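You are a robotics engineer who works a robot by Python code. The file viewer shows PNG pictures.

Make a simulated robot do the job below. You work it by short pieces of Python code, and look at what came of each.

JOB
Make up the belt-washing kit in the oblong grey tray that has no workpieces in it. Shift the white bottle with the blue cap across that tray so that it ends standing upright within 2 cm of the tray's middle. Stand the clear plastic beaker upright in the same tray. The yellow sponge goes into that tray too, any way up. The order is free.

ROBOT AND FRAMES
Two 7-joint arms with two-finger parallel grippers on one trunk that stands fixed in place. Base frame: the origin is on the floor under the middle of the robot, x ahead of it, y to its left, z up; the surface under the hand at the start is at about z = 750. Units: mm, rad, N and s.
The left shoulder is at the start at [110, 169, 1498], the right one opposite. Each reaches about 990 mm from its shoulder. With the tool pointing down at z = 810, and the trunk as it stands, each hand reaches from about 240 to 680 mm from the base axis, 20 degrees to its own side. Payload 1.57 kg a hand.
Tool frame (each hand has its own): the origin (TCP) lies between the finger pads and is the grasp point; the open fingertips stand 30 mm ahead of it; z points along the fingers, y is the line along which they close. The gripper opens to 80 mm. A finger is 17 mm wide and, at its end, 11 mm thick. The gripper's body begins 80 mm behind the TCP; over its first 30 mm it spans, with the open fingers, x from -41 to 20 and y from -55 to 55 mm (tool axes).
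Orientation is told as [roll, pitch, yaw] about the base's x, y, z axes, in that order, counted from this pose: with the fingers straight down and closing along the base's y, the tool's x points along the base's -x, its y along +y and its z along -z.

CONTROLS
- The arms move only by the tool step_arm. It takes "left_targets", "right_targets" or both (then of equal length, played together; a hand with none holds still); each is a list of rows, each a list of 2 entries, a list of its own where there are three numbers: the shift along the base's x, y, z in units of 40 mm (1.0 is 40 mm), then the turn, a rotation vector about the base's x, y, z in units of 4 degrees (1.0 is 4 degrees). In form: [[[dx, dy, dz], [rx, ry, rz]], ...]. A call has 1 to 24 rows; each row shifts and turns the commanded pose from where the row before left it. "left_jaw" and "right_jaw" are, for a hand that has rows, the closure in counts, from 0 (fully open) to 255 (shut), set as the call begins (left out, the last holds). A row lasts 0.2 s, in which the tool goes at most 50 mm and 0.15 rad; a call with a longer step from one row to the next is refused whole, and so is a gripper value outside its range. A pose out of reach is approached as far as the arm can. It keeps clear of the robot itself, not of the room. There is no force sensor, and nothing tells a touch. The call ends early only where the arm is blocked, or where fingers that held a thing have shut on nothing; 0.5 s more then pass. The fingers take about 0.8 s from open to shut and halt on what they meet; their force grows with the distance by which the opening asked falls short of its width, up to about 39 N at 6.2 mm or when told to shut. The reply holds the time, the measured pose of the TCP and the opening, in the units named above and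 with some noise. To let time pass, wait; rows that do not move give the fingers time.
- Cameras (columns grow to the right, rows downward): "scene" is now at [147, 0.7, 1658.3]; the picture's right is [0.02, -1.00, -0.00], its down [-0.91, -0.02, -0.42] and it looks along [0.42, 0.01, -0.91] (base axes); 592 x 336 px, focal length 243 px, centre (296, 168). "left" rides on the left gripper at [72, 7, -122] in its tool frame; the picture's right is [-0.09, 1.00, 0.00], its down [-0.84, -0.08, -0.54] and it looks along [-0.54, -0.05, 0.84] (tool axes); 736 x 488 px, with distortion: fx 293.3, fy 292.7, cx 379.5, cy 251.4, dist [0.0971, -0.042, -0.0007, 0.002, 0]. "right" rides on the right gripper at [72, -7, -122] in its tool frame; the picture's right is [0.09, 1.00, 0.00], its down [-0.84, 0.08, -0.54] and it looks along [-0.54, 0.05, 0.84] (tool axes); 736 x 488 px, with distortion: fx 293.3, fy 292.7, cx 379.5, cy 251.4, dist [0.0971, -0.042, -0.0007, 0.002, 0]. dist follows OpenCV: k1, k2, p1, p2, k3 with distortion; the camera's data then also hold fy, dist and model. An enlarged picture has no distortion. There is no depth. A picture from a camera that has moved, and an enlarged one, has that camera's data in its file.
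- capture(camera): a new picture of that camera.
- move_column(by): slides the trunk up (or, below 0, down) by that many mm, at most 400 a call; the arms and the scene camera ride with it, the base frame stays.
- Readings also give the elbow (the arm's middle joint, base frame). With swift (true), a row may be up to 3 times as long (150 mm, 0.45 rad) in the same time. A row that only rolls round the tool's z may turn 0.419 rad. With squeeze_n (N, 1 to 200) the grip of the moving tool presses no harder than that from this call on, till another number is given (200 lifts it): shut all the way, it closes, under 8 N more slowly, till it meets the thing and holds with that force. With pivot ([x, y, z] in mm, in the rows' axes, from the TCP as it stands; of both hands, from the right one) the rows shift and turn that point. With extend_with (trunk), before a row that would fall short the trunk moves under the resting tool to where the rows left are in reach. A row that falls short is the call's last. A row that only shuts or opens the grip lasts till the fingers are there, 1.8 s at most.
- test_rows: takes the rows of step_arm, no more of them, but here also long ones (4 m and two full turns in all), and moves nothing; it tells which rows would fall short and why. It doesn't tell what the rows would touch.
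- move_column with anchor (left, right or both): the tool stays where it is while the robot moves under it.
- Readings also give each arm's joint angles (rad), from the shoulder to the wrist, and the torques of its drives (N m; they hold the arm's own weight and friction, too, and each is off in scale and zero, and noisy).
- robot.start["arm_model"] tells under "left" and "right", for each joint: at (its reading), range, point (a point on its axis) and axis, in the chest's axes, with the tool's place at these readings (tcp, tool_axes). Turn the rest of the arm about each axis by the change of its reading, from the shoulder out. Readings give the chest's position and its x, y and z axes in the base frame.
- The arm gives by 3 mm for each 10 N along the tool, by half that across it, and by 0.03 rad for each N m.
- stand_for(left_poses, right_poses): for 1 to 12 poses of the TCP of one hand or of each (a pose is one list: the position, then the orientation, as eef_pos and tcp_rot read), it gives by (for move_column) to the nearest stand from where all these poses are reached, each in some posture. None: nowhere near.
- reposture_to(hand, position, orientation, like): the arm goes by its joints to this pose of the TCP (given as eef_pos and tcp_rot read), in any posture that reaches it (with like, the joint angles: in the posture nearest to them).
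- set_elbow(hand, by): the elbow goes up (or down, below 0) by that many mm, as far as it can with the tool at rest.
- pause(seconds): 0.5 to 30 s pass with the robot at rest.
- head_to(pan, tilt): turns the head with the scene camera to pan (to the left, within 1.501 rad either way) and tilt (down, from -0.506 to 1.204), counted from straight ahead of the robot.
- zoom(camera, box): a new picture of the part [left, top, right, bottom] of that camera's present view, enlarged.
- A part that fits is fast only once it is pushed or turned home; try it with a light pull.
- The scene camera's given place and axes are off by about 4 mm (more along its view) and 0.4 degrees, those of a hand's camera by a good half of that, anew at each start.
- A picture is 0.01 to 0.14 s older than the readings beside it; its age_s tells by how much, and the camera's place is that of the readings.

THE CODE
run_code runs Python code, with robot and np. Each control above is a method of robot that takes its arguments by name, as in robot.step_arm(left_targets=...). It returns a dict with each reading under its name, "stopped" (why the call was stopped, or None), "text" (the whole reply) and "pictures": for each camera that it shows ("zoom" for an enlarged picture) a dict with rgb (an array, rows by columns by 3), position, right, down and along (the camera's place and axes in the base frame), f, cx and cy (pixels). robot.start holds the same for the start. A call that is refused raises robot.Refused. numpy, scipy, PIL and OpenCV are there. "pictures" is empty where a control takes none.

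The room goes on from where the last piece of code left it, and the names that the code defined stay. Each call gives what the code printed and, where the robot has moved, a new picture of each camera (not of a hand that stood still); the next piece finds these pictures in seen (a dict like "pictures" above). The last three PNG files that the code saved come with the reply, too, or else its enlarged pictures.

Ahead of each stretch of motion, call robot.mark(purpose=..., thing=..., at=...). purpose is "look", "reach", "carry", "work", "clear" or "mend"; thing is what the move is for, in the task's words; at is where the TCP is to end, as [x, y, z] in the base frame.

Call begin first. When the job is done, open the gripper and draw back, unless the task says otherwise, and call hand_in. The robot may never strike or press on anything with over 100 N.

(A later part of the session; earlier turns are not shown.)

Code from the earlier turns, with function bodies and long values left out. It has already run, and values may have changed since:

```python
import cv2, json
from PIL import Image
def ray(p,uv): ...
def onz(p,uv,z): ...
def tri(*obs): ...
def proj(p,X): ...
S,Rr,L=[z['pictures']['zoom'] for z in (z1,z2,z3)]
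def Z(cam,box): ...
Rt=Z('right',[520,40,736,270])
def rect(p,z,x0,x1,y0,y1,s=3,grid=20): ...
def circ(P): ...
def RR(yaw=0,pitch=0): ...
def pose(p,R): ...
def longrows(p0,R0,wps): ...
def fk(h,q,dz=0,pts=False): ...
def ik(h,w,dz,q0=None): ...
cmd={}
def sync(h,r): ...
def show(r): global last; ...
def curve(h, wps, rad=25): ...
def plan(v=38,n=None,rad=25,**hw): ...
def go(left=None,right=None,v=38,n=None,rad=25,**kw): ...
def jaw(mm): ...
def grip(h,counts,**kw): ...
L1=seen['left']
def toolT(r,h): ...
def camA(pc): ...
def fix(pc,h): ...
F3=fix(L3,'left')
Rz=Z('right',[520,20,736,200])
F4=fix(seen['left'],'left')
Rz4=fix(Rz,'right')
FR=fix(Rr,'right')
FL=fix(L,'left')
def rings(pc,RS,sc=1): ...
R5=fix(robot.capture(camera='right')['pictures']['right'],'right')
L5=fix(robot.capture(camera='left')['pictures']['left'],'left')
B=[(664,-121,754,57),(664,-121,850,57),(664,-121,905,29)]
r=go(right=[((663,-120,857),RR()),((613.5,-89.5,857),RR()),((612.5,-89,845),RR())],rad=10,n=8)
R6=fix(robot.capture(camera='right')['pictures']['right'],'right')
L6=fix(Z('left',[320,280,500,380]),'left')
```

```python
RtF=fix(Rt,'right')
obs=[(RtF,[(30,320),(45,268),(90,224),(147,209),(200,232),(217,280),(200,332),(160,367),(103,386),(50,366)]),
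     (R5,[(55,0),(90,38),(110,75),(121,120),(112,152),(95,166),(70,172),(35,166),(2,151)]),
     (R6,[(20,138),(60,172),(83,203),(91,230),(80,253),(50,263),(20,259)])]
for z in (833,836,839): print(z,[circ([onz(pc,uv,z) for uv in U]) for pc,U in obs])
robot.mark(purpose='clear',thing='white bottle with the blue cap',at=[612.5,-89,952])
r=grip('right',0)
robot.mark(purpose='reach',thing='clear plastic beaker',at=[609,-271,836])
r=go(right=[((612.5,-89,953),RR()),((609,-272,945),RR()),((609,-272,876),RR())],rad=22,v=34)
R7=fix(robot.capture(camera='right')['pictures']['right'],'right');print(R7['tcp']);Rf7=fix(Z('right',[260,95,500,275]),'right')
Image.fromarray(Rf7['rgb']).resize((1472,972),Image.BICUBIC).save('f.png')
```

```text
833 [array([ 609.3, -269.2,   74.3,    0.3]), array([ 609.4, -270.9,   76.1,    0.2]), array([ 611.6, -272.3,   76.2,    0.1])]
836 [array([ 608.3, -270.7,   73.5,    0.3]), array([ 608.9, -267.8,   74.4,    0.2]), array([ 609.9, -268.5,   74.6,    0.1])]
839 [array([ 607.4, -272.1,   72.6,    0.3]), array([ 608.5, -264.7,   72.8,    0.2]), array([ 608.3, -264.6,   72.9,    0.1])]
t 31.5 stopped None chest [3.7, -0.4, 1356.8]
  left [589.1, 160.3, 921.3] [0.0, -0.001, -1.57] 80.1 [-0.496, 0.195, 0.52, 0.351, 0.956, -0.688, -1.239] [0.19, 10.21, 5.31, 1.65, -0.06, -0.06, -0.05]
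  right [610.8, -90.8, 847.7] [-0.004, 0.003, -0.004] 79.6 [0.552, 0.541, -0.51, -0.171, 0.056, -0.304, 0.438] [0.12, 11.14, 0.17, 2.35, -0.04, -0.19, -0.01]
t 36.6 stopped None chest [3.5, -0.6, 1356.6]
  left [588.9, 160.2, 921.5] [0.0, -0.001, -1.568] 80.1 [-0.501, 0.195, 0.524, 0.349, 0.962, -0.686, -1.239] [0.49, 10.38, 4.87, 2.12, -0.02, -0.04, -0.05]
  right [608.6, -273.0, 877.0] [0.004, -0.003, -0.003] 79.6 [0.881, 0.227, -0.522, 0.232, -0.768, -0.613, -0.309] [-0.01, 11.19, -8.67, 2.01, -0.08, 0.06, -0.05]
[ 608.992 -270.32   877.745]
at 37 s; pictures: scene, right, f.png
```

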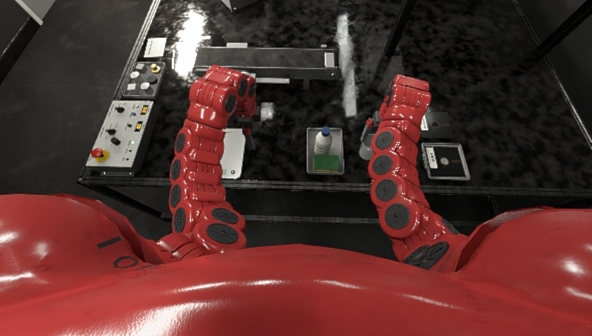

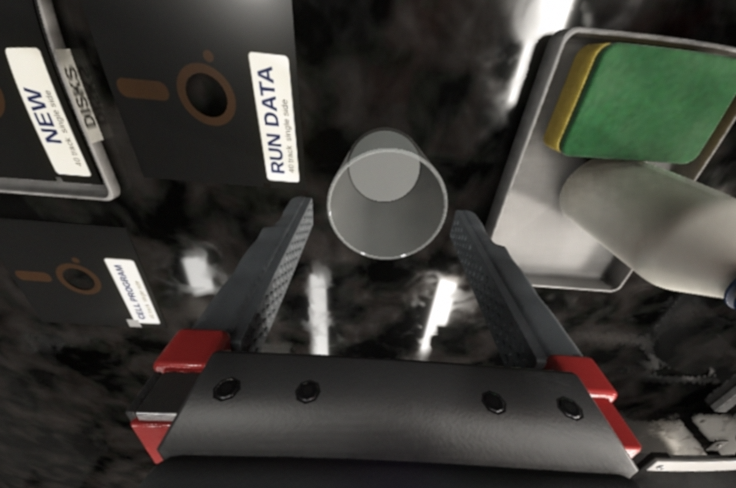

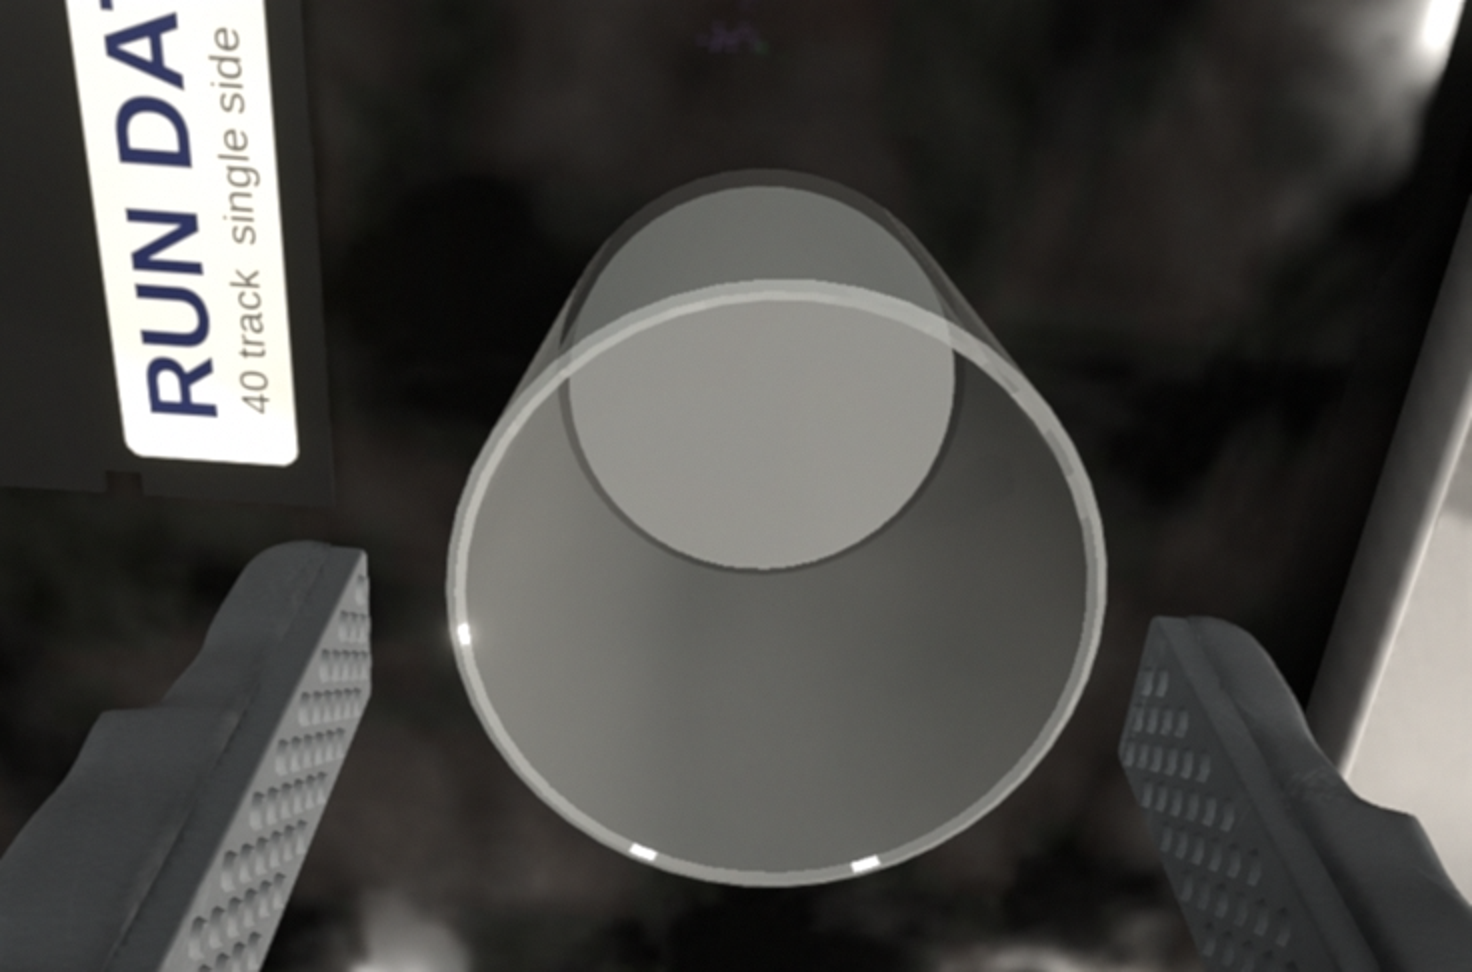

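```python
U=np.array([(446,590),(475,455),(600,325),(780,279),(960,326),(1075,450),(1107,570),(1060,735),(920,855),(775,888),(620,850),(490,735)])/2
for z in (833,835,837): print(z,circ([onz(Rf7,uv,z) for uv in U]))
print(circ([onz(Rf7,np.array(uv)/2,751) for uv in [(765,168),(660,197),(870,198),(560,380),(965,380),(765,575)]]))
print('tips',Rf7['tcp']+Rf7['A']@[0,0,30],'tcp',Rf7['tcp'])
print('bottle',circ([onz(R7,uv,755) for uv in [(560,200),(563,182),(575,167),(590,160),(566,214)]]))
Image.fromarray(rect(R7,772,495,725,-185,-15,4,10)).save('t.png')
sv=dict(cmd)
print(robot.test_rows(right_targets=longrows(cmd['right'][0],RR(),[pose(p,RR()) for p in [(609,-270,838),(609,-270,878),(668,-133,878),(668,-133,840),(668,-133,900),(600,-330,960)]]))['text'])
```

```text
833 [ 610.9 -267.8   74.8    0.2]
835 [ 609.9 -267.9   73.9    0.2]
837 [ 609.  -268.1   73.     0.2]
[ 609.8 -268.    63.4    0.1]
tips [ 609.08  -270.268  847.747] tcp [ 608.992 -270.32   877.745]
bottle [612.3 -90.1  54.5   0.9]
every row is in reach
at 37 s; pictures: scene, t.png
```

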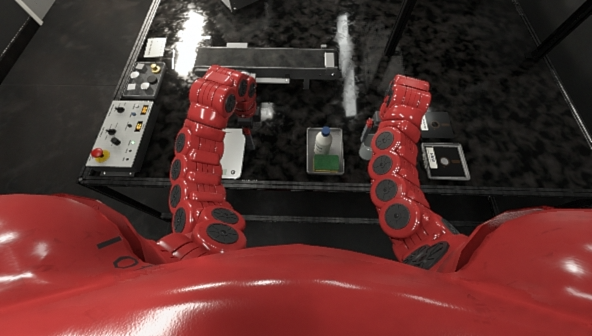

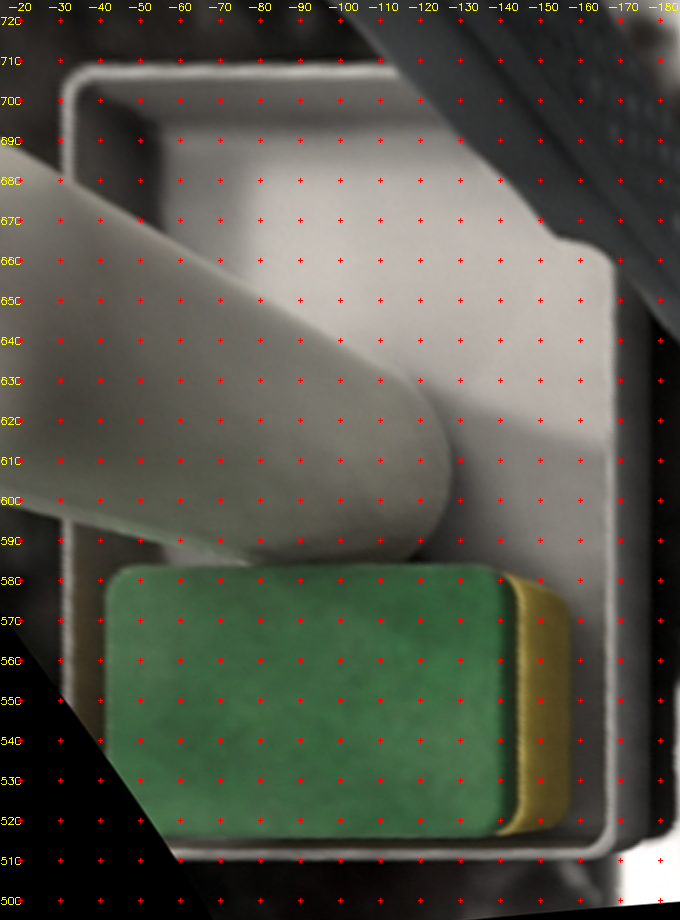

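```python
robot.mark(purpose='reach',thing='clear plastic beaker',at=[610,-270,835])
r=go(right=[((609.8,-269.7,866),RR()),((609.8,-269.7,834),RR())],rad=5,n=6,right_jaw=0)
R8=fix(Z('right',[260,95,500,300]),'right');print(R8['tcp'])
r=grip('right',255,squeeze_n=10)
R9=fix(robot.capture(camera='right')['pictures']['right'],'right');print(R9['tcp'])
assert 66<r['right_grip_width']<77
robot.mark(purpose='carry',thing='clear plastic beaker',at=[669.5,-131.5,838])
r=go(right=[((610,-269.5,876),RR()),((669.8,-132,874),RR()),((669.8,-132,864),RR())],rad=14,v=24)
R10=fix(Z('right',[260,95,500,300]),'right');print(R10['tcp']);L10=fix(Z('left',[320,280,500,380]),'left')
Image.fromarray(R10['rgb']).resize((1472,972),Image.BICUBIC).save('f.png')
Image.fromarray(np.hstack([R8['rgb'],L10['rgb']])).save('a.png')
Image.fromarray(rect(R10,772,600,725,-185,-60,6,10)).save('t.png')
```

```text
t 38.1 stopped None chest [3.5, -0.8, 1356.6]
  left [588.9, 159.8, 921.5] [-0.002, -0.001, -1.57] 80.1 [-0.501, 0.195, 0.524, 0.349, 0.962, -0.688, -1.239] [0.33, 10.63, 5.46, 2.03, -0.03, -0.11, 0.07]
  right [608.0, -270.6, 836.7] [0.004, -0.001, -0.003] 79.6 [0.88, 0.227, -0.48, 0.197, -0.695, -0.567, -0.257] [0.59, 11.21, -8.59, 1.95, -0.14, -0.09, -0.05]
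[ 607.073 -269.215  834.111]
t 39.2 stopped None chest [3.4, -0.8, 1356.5]
  left [588.9, 159.8, 921.6] [0.0, -0.001, -1.57] 80.1 [-0.501, 0.195, 0.524, 0.349, 0.962, -0.688, -1.239] [0.43, 10.54, 5.42, 1.88, -0.05, -0.12, 0.0]
  right [608.7, -271.4, 836.5] [0.005, -0.004, -0.003] 71.5 [0.88, 0.227, -0.482, 0.199, -0.695, -0.567, -0.258] [0.3, 11.62, -8.58, 2.37, -0.05, 0.05, -0.06]
[ 607.236 -269.218  836.564]
t 42.0 stopped None chest [3.7, -0.6, 1356.6]
  left [588.8, 160.0, 921.5] [-0.002, -0.001, -1.57] 80.1 [-0.499, 0.195, 0.524, 0.349, 0.963, -0.688, -1.237] [0.25, 10.66, 5.04, 1.85, -0.12, -0.01, 0.0]
  right [668.4, -132.8, 867.4] [0.002, 0.0, -0.004] 71.5 [0.487, 0.374, -0.365, 0.084, -0.293, -0.518, 0.197] [0.6, 14.38, -4.79, 2.82, -0.07, -0.03, -0.06]
[ 668.02  -131.891  867.223]
at 42 s; pictures: scene, right, f.png, a.png, t.png
```

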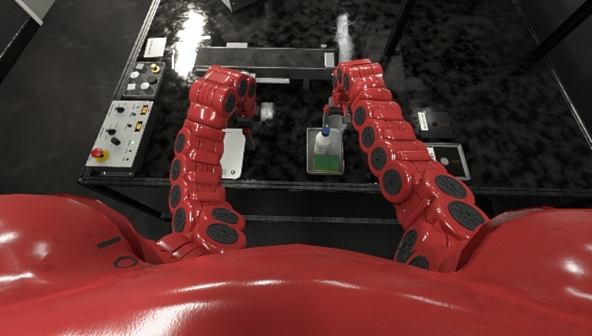

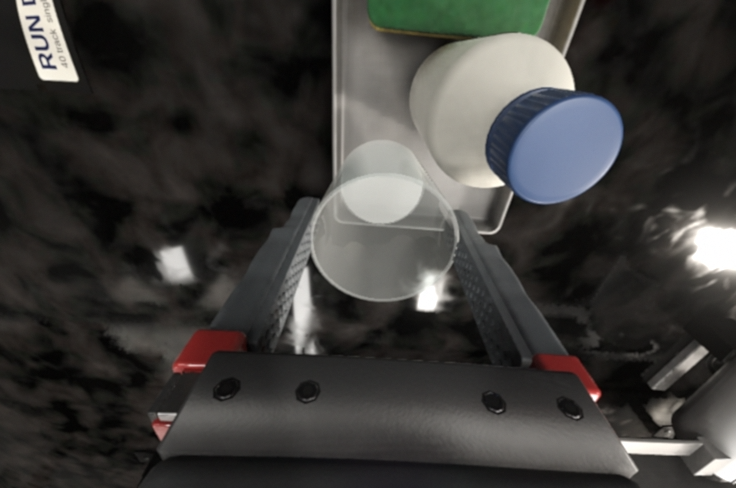

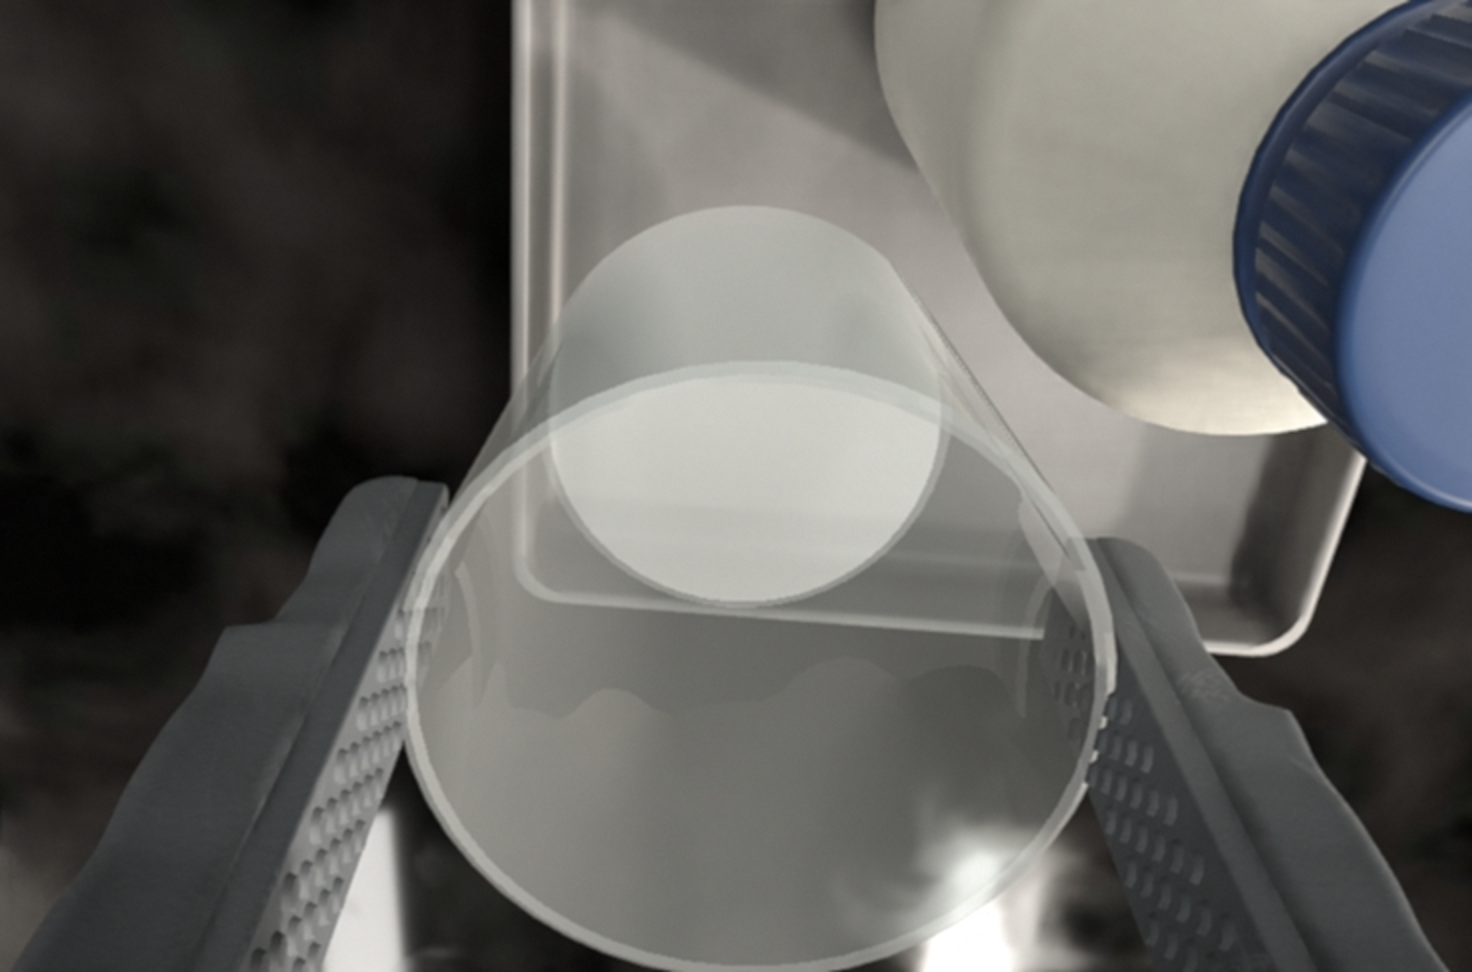

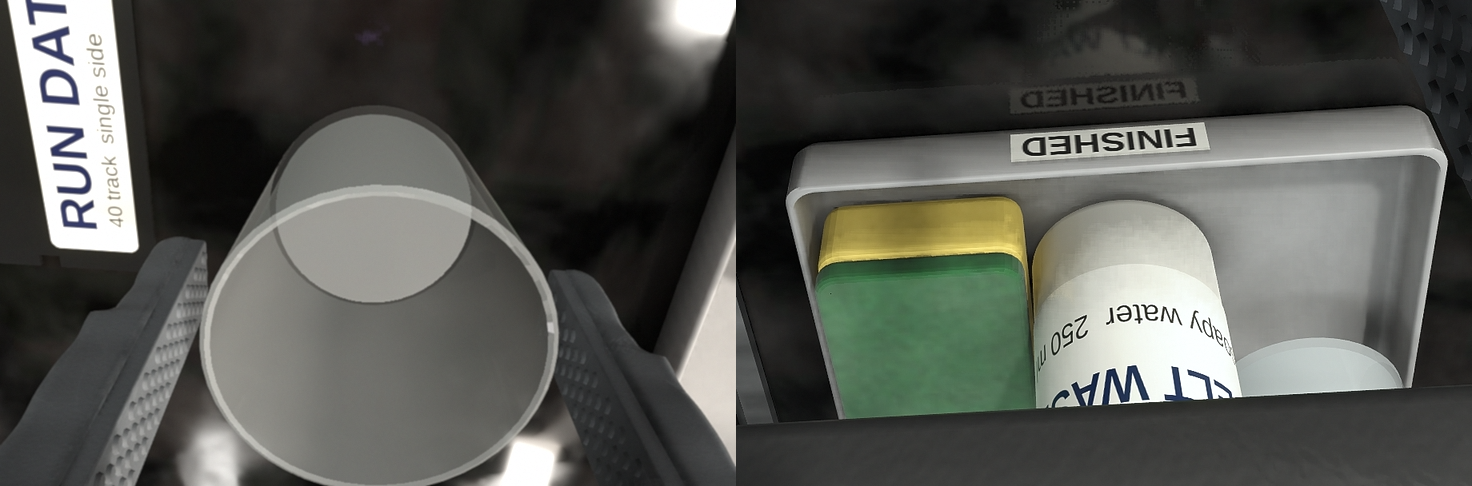

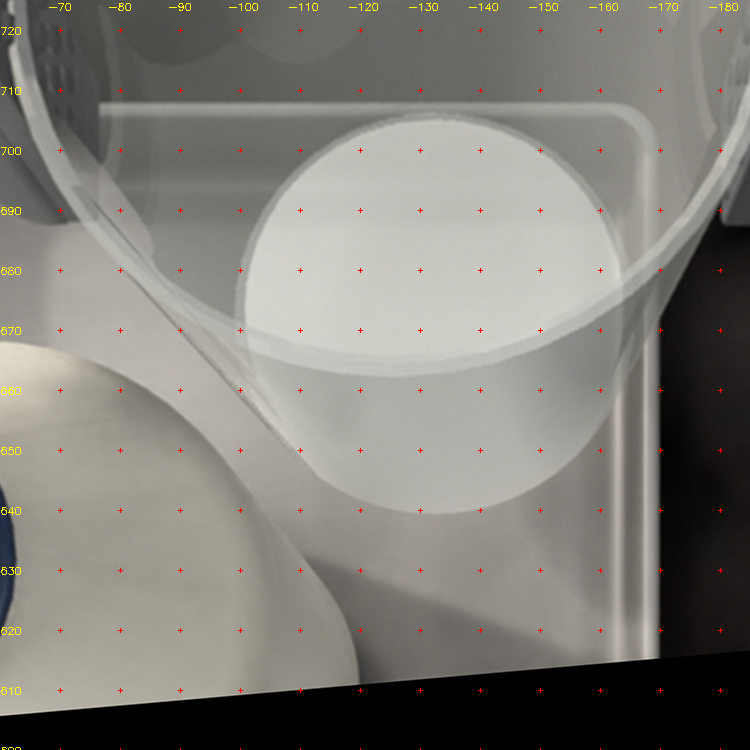

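```python
robot.mark(purpose='carry',thing='clear plastic beaker',at=[670,-130,838])
r=go(right=[((670,-129.5,856),RR()),((670.2,-129.5,835.3),RR())],rad=5,n=6)
R11=fix(Z('right',[260,95,500,300]),'right');print(R11['tcp'])
robot.mark(purpose='clear',thing='clear plastic beaker',at=[670,-130,838])
r=grip('right',0)
R12=fix(Z('right',[260,95,500,300]),'right');print(R12['tcp'])
Image.fromarray(np.hstack([R11['rgb'],R12['rgb']])).save('a.png')
Image.fromarray(Z('scene',[285,100,385,185])['rgb']).save('b.png')
```

```text
t 43.6 stopped None chest [2.1, 0.8, 1356.8]
  left [588.4, 160.4, 919.6] [0.0, -0.003, -1.57] 80.1 [-0.501, 0.195, 0.524, 0.349, 0.962, -0.686, -1.239] [0.51, 10.06, 5.14, 2.0, -0.07, -0.02, -0.01]
  right [669.9, -129.2, 839.4] [0.002, 0.002, -0.004] 71.5 [0.384, 0.389, -0.293, 0.045, -0.218, -0.471, 0.201] [0.1, 5.64, -1.33, -0.75, -0.16, 0.5, -0.04]
[ 668.087 -127.999  839.097]
t 44.5 stopped None chest [4.7, 0.6, 1357.4]
  left [588.8, 160.4, 919.4] [0.0, -0.001, -1.57] 80.1 [-0.499, 0.195, 0.524, 0.349, 0.963, -0.688, -1.237] [0.62, 10.42, 5.18, 1.73, -0.04, -0.06, 0.04]
  right [668.5, -129.6, 837.6] [0.004, 0.002, -0.004] 79.8 [0.382, 0.389, -0.291, 0.044, -0.216, -0.469, 0.201] [-0.05, 15.63, -3.27, 2.93, 0.04, -0.08, -0.08]
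[ 667.786 -128.026  835.858]
at 44 s; pictures: scene, right, a.png, b.png
```

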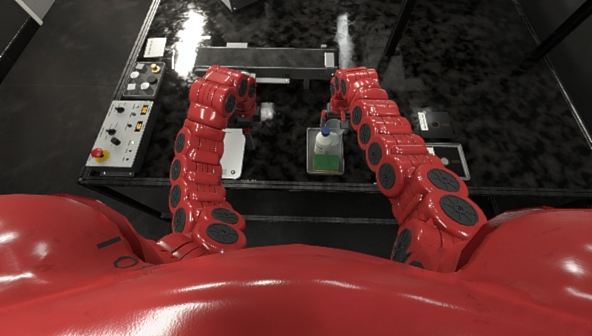

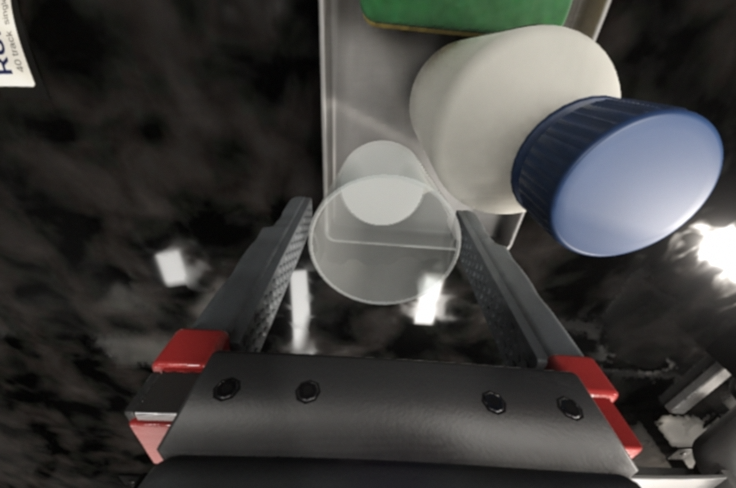

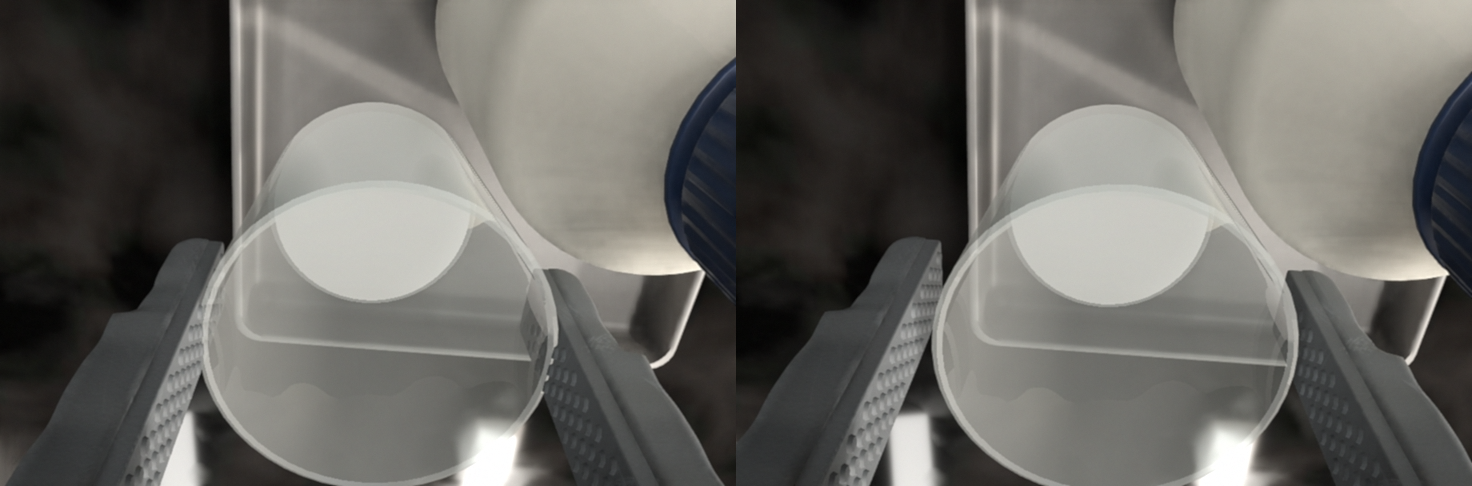

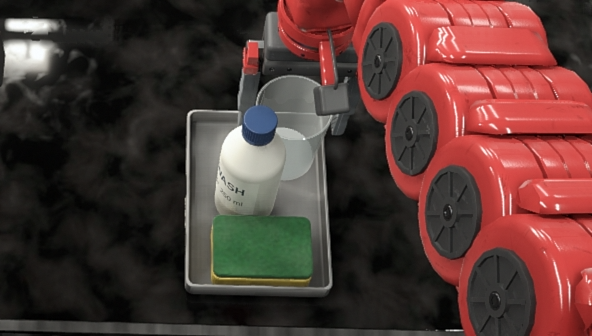

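```python
robot.mark(purpose='clear',thing='clear plastic beaker',at=[640,-310,955])
r=go(right=[((670.2,-129.5,925),RR()),((640,-310,955),RR())],rad=35,v=26)
RE=fix(Z('right',[440,0,736,300]),'right');SE=Z('scene',[285,115,385,185]);LE=fix(Z('left',[320,280,500,380]),'left')
Image.fromarray(RE['rgb']).save('a.png');Image.fromarray(SE['rgb']).resize((1184,672),Image.BICUBIC).save('b.png')
Image.fromarray(np.hstack([rect(p_,772,495,725,-185,-15,3,10) for p_ in (RE,SE,LE)])).save('t.png')
```

```text
t 47.4 stopped None chest [4.5, -1.3, 1355.7]
  left [588.9, 159.6, 920.0] [-0.002, -0.001, -1.57] 80.1 [-0.499, 0.195, 0.524, 0.349, 0.963, -0.688, -1.239] [0.64, 10.31, 5.06, 1.81, 0.0, -0.07, 0.05]
  right [640.0, -310.4, 958.3] [0.004, 0.002, -0.004] 79.8 [1.093, 0.405, -0.562, 0.093, -0.321, -0.59, -0.058] [0.73, 10.72, -4.67, 2.85, -0.11, -0.05, -0.08]
at 47 s; pictures: scene, right, a.png, b.png, t.png
```

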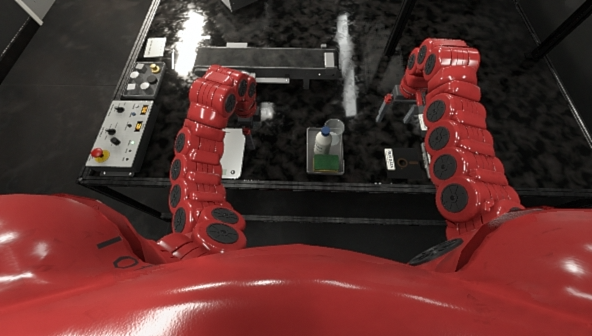

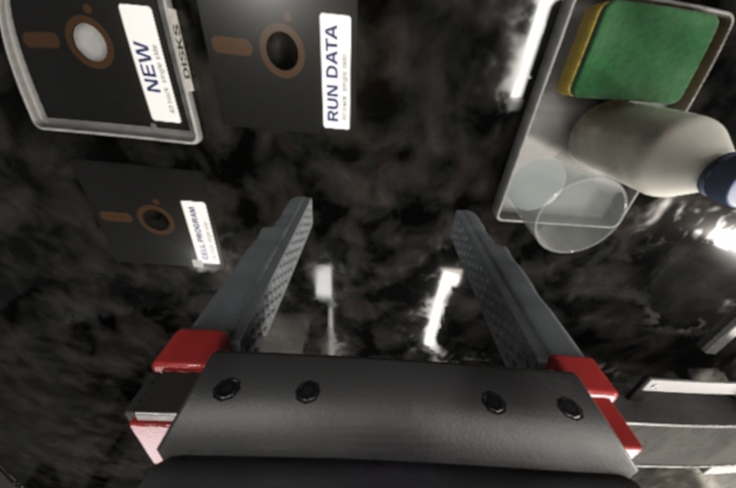

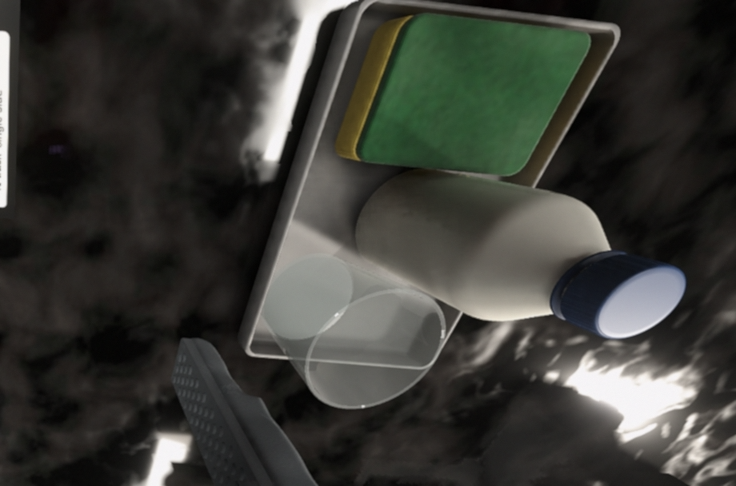

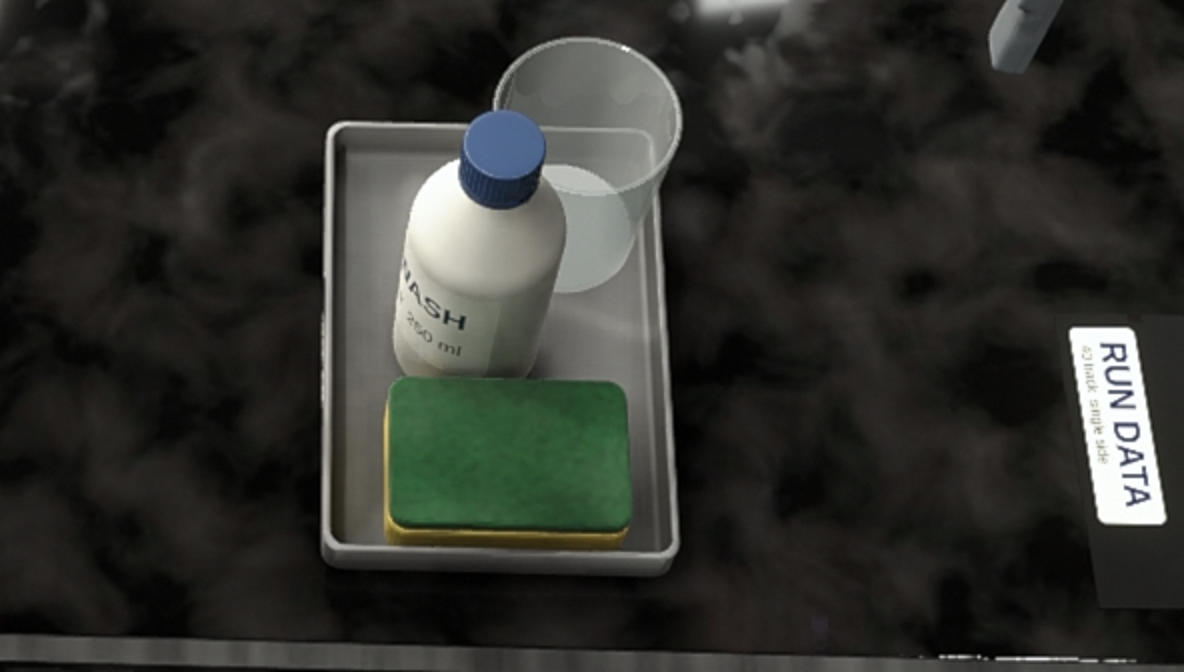

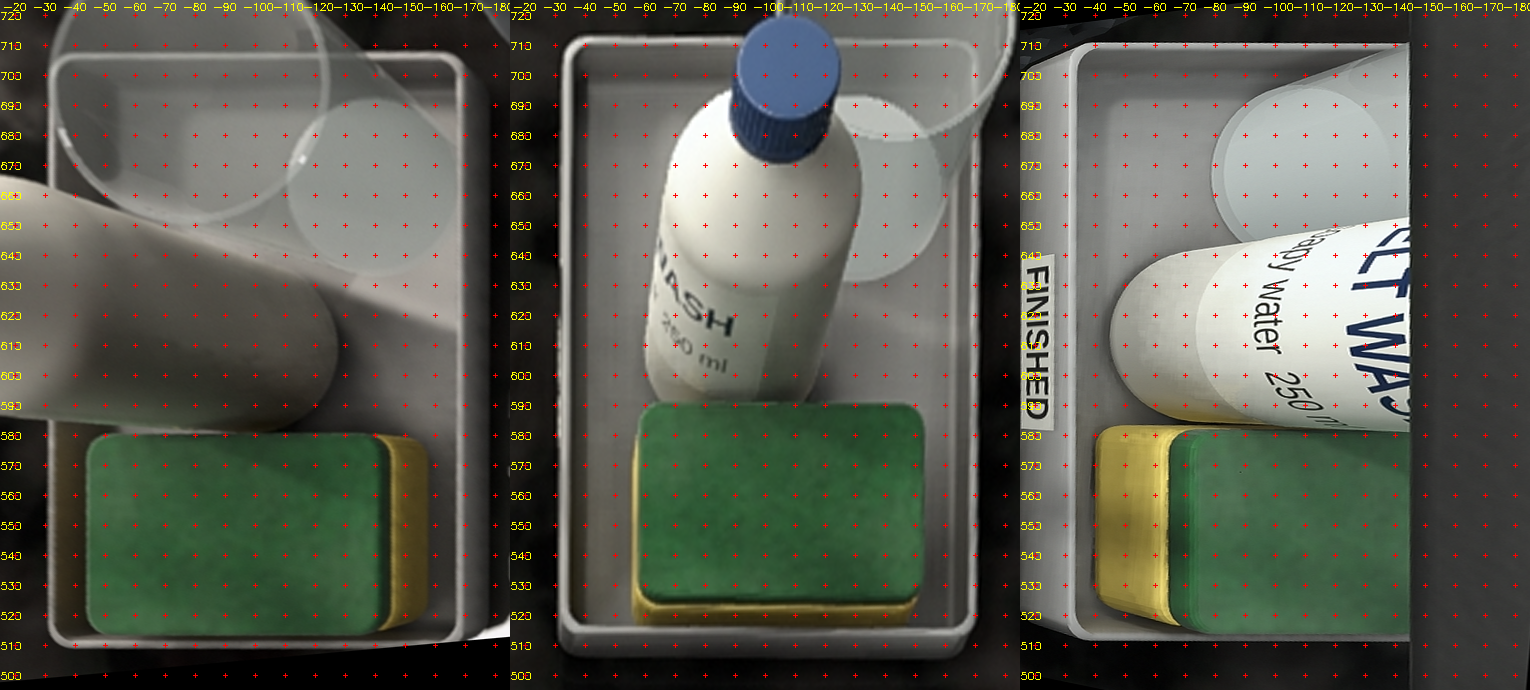

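```python
cap=onz(RE,(642,301),905);foot=circ([onz(RE,uv,755) for uv in [(357,250),(356,228),(366,201),(386,180),(412,169)]])
mid=np.array([608.5,-100.3]);print('cap',cap,'foot',foot,'off',np.linalg.norm(cap[:2]-mid),np.linalg.norm(foot[:2]-mid))
cs=onz(SE,(252,72.5),905);print('scene cap',cs,np.linalg.norm(cs[:2]-[613.5,-101.5]))
print('beaker top',circ([onz(RE,uv,837.5) for uv in [(305,370),(320,332),(365,298),(410,289),(440,305),(445,335),(415,382),(362,408),(320,400)]]),'base',onz(RE,(309,296),755))
```

```text
cap [610.146 -88.348 905.   ] foot [611.5 -87.   60.5   0.4] off 12.064652204204458 13.634148304899721
scene cap [613.116 -90.461 905.   ] 11.045977015804661
beaker top [ 669.5 -128.1   73.6    0.6] base [ 666.417 -128.935  755.   ]
at 47 s; pictures: none, as the robot has not moved
```

Request:
hand_in()

```text
Handed in.
```

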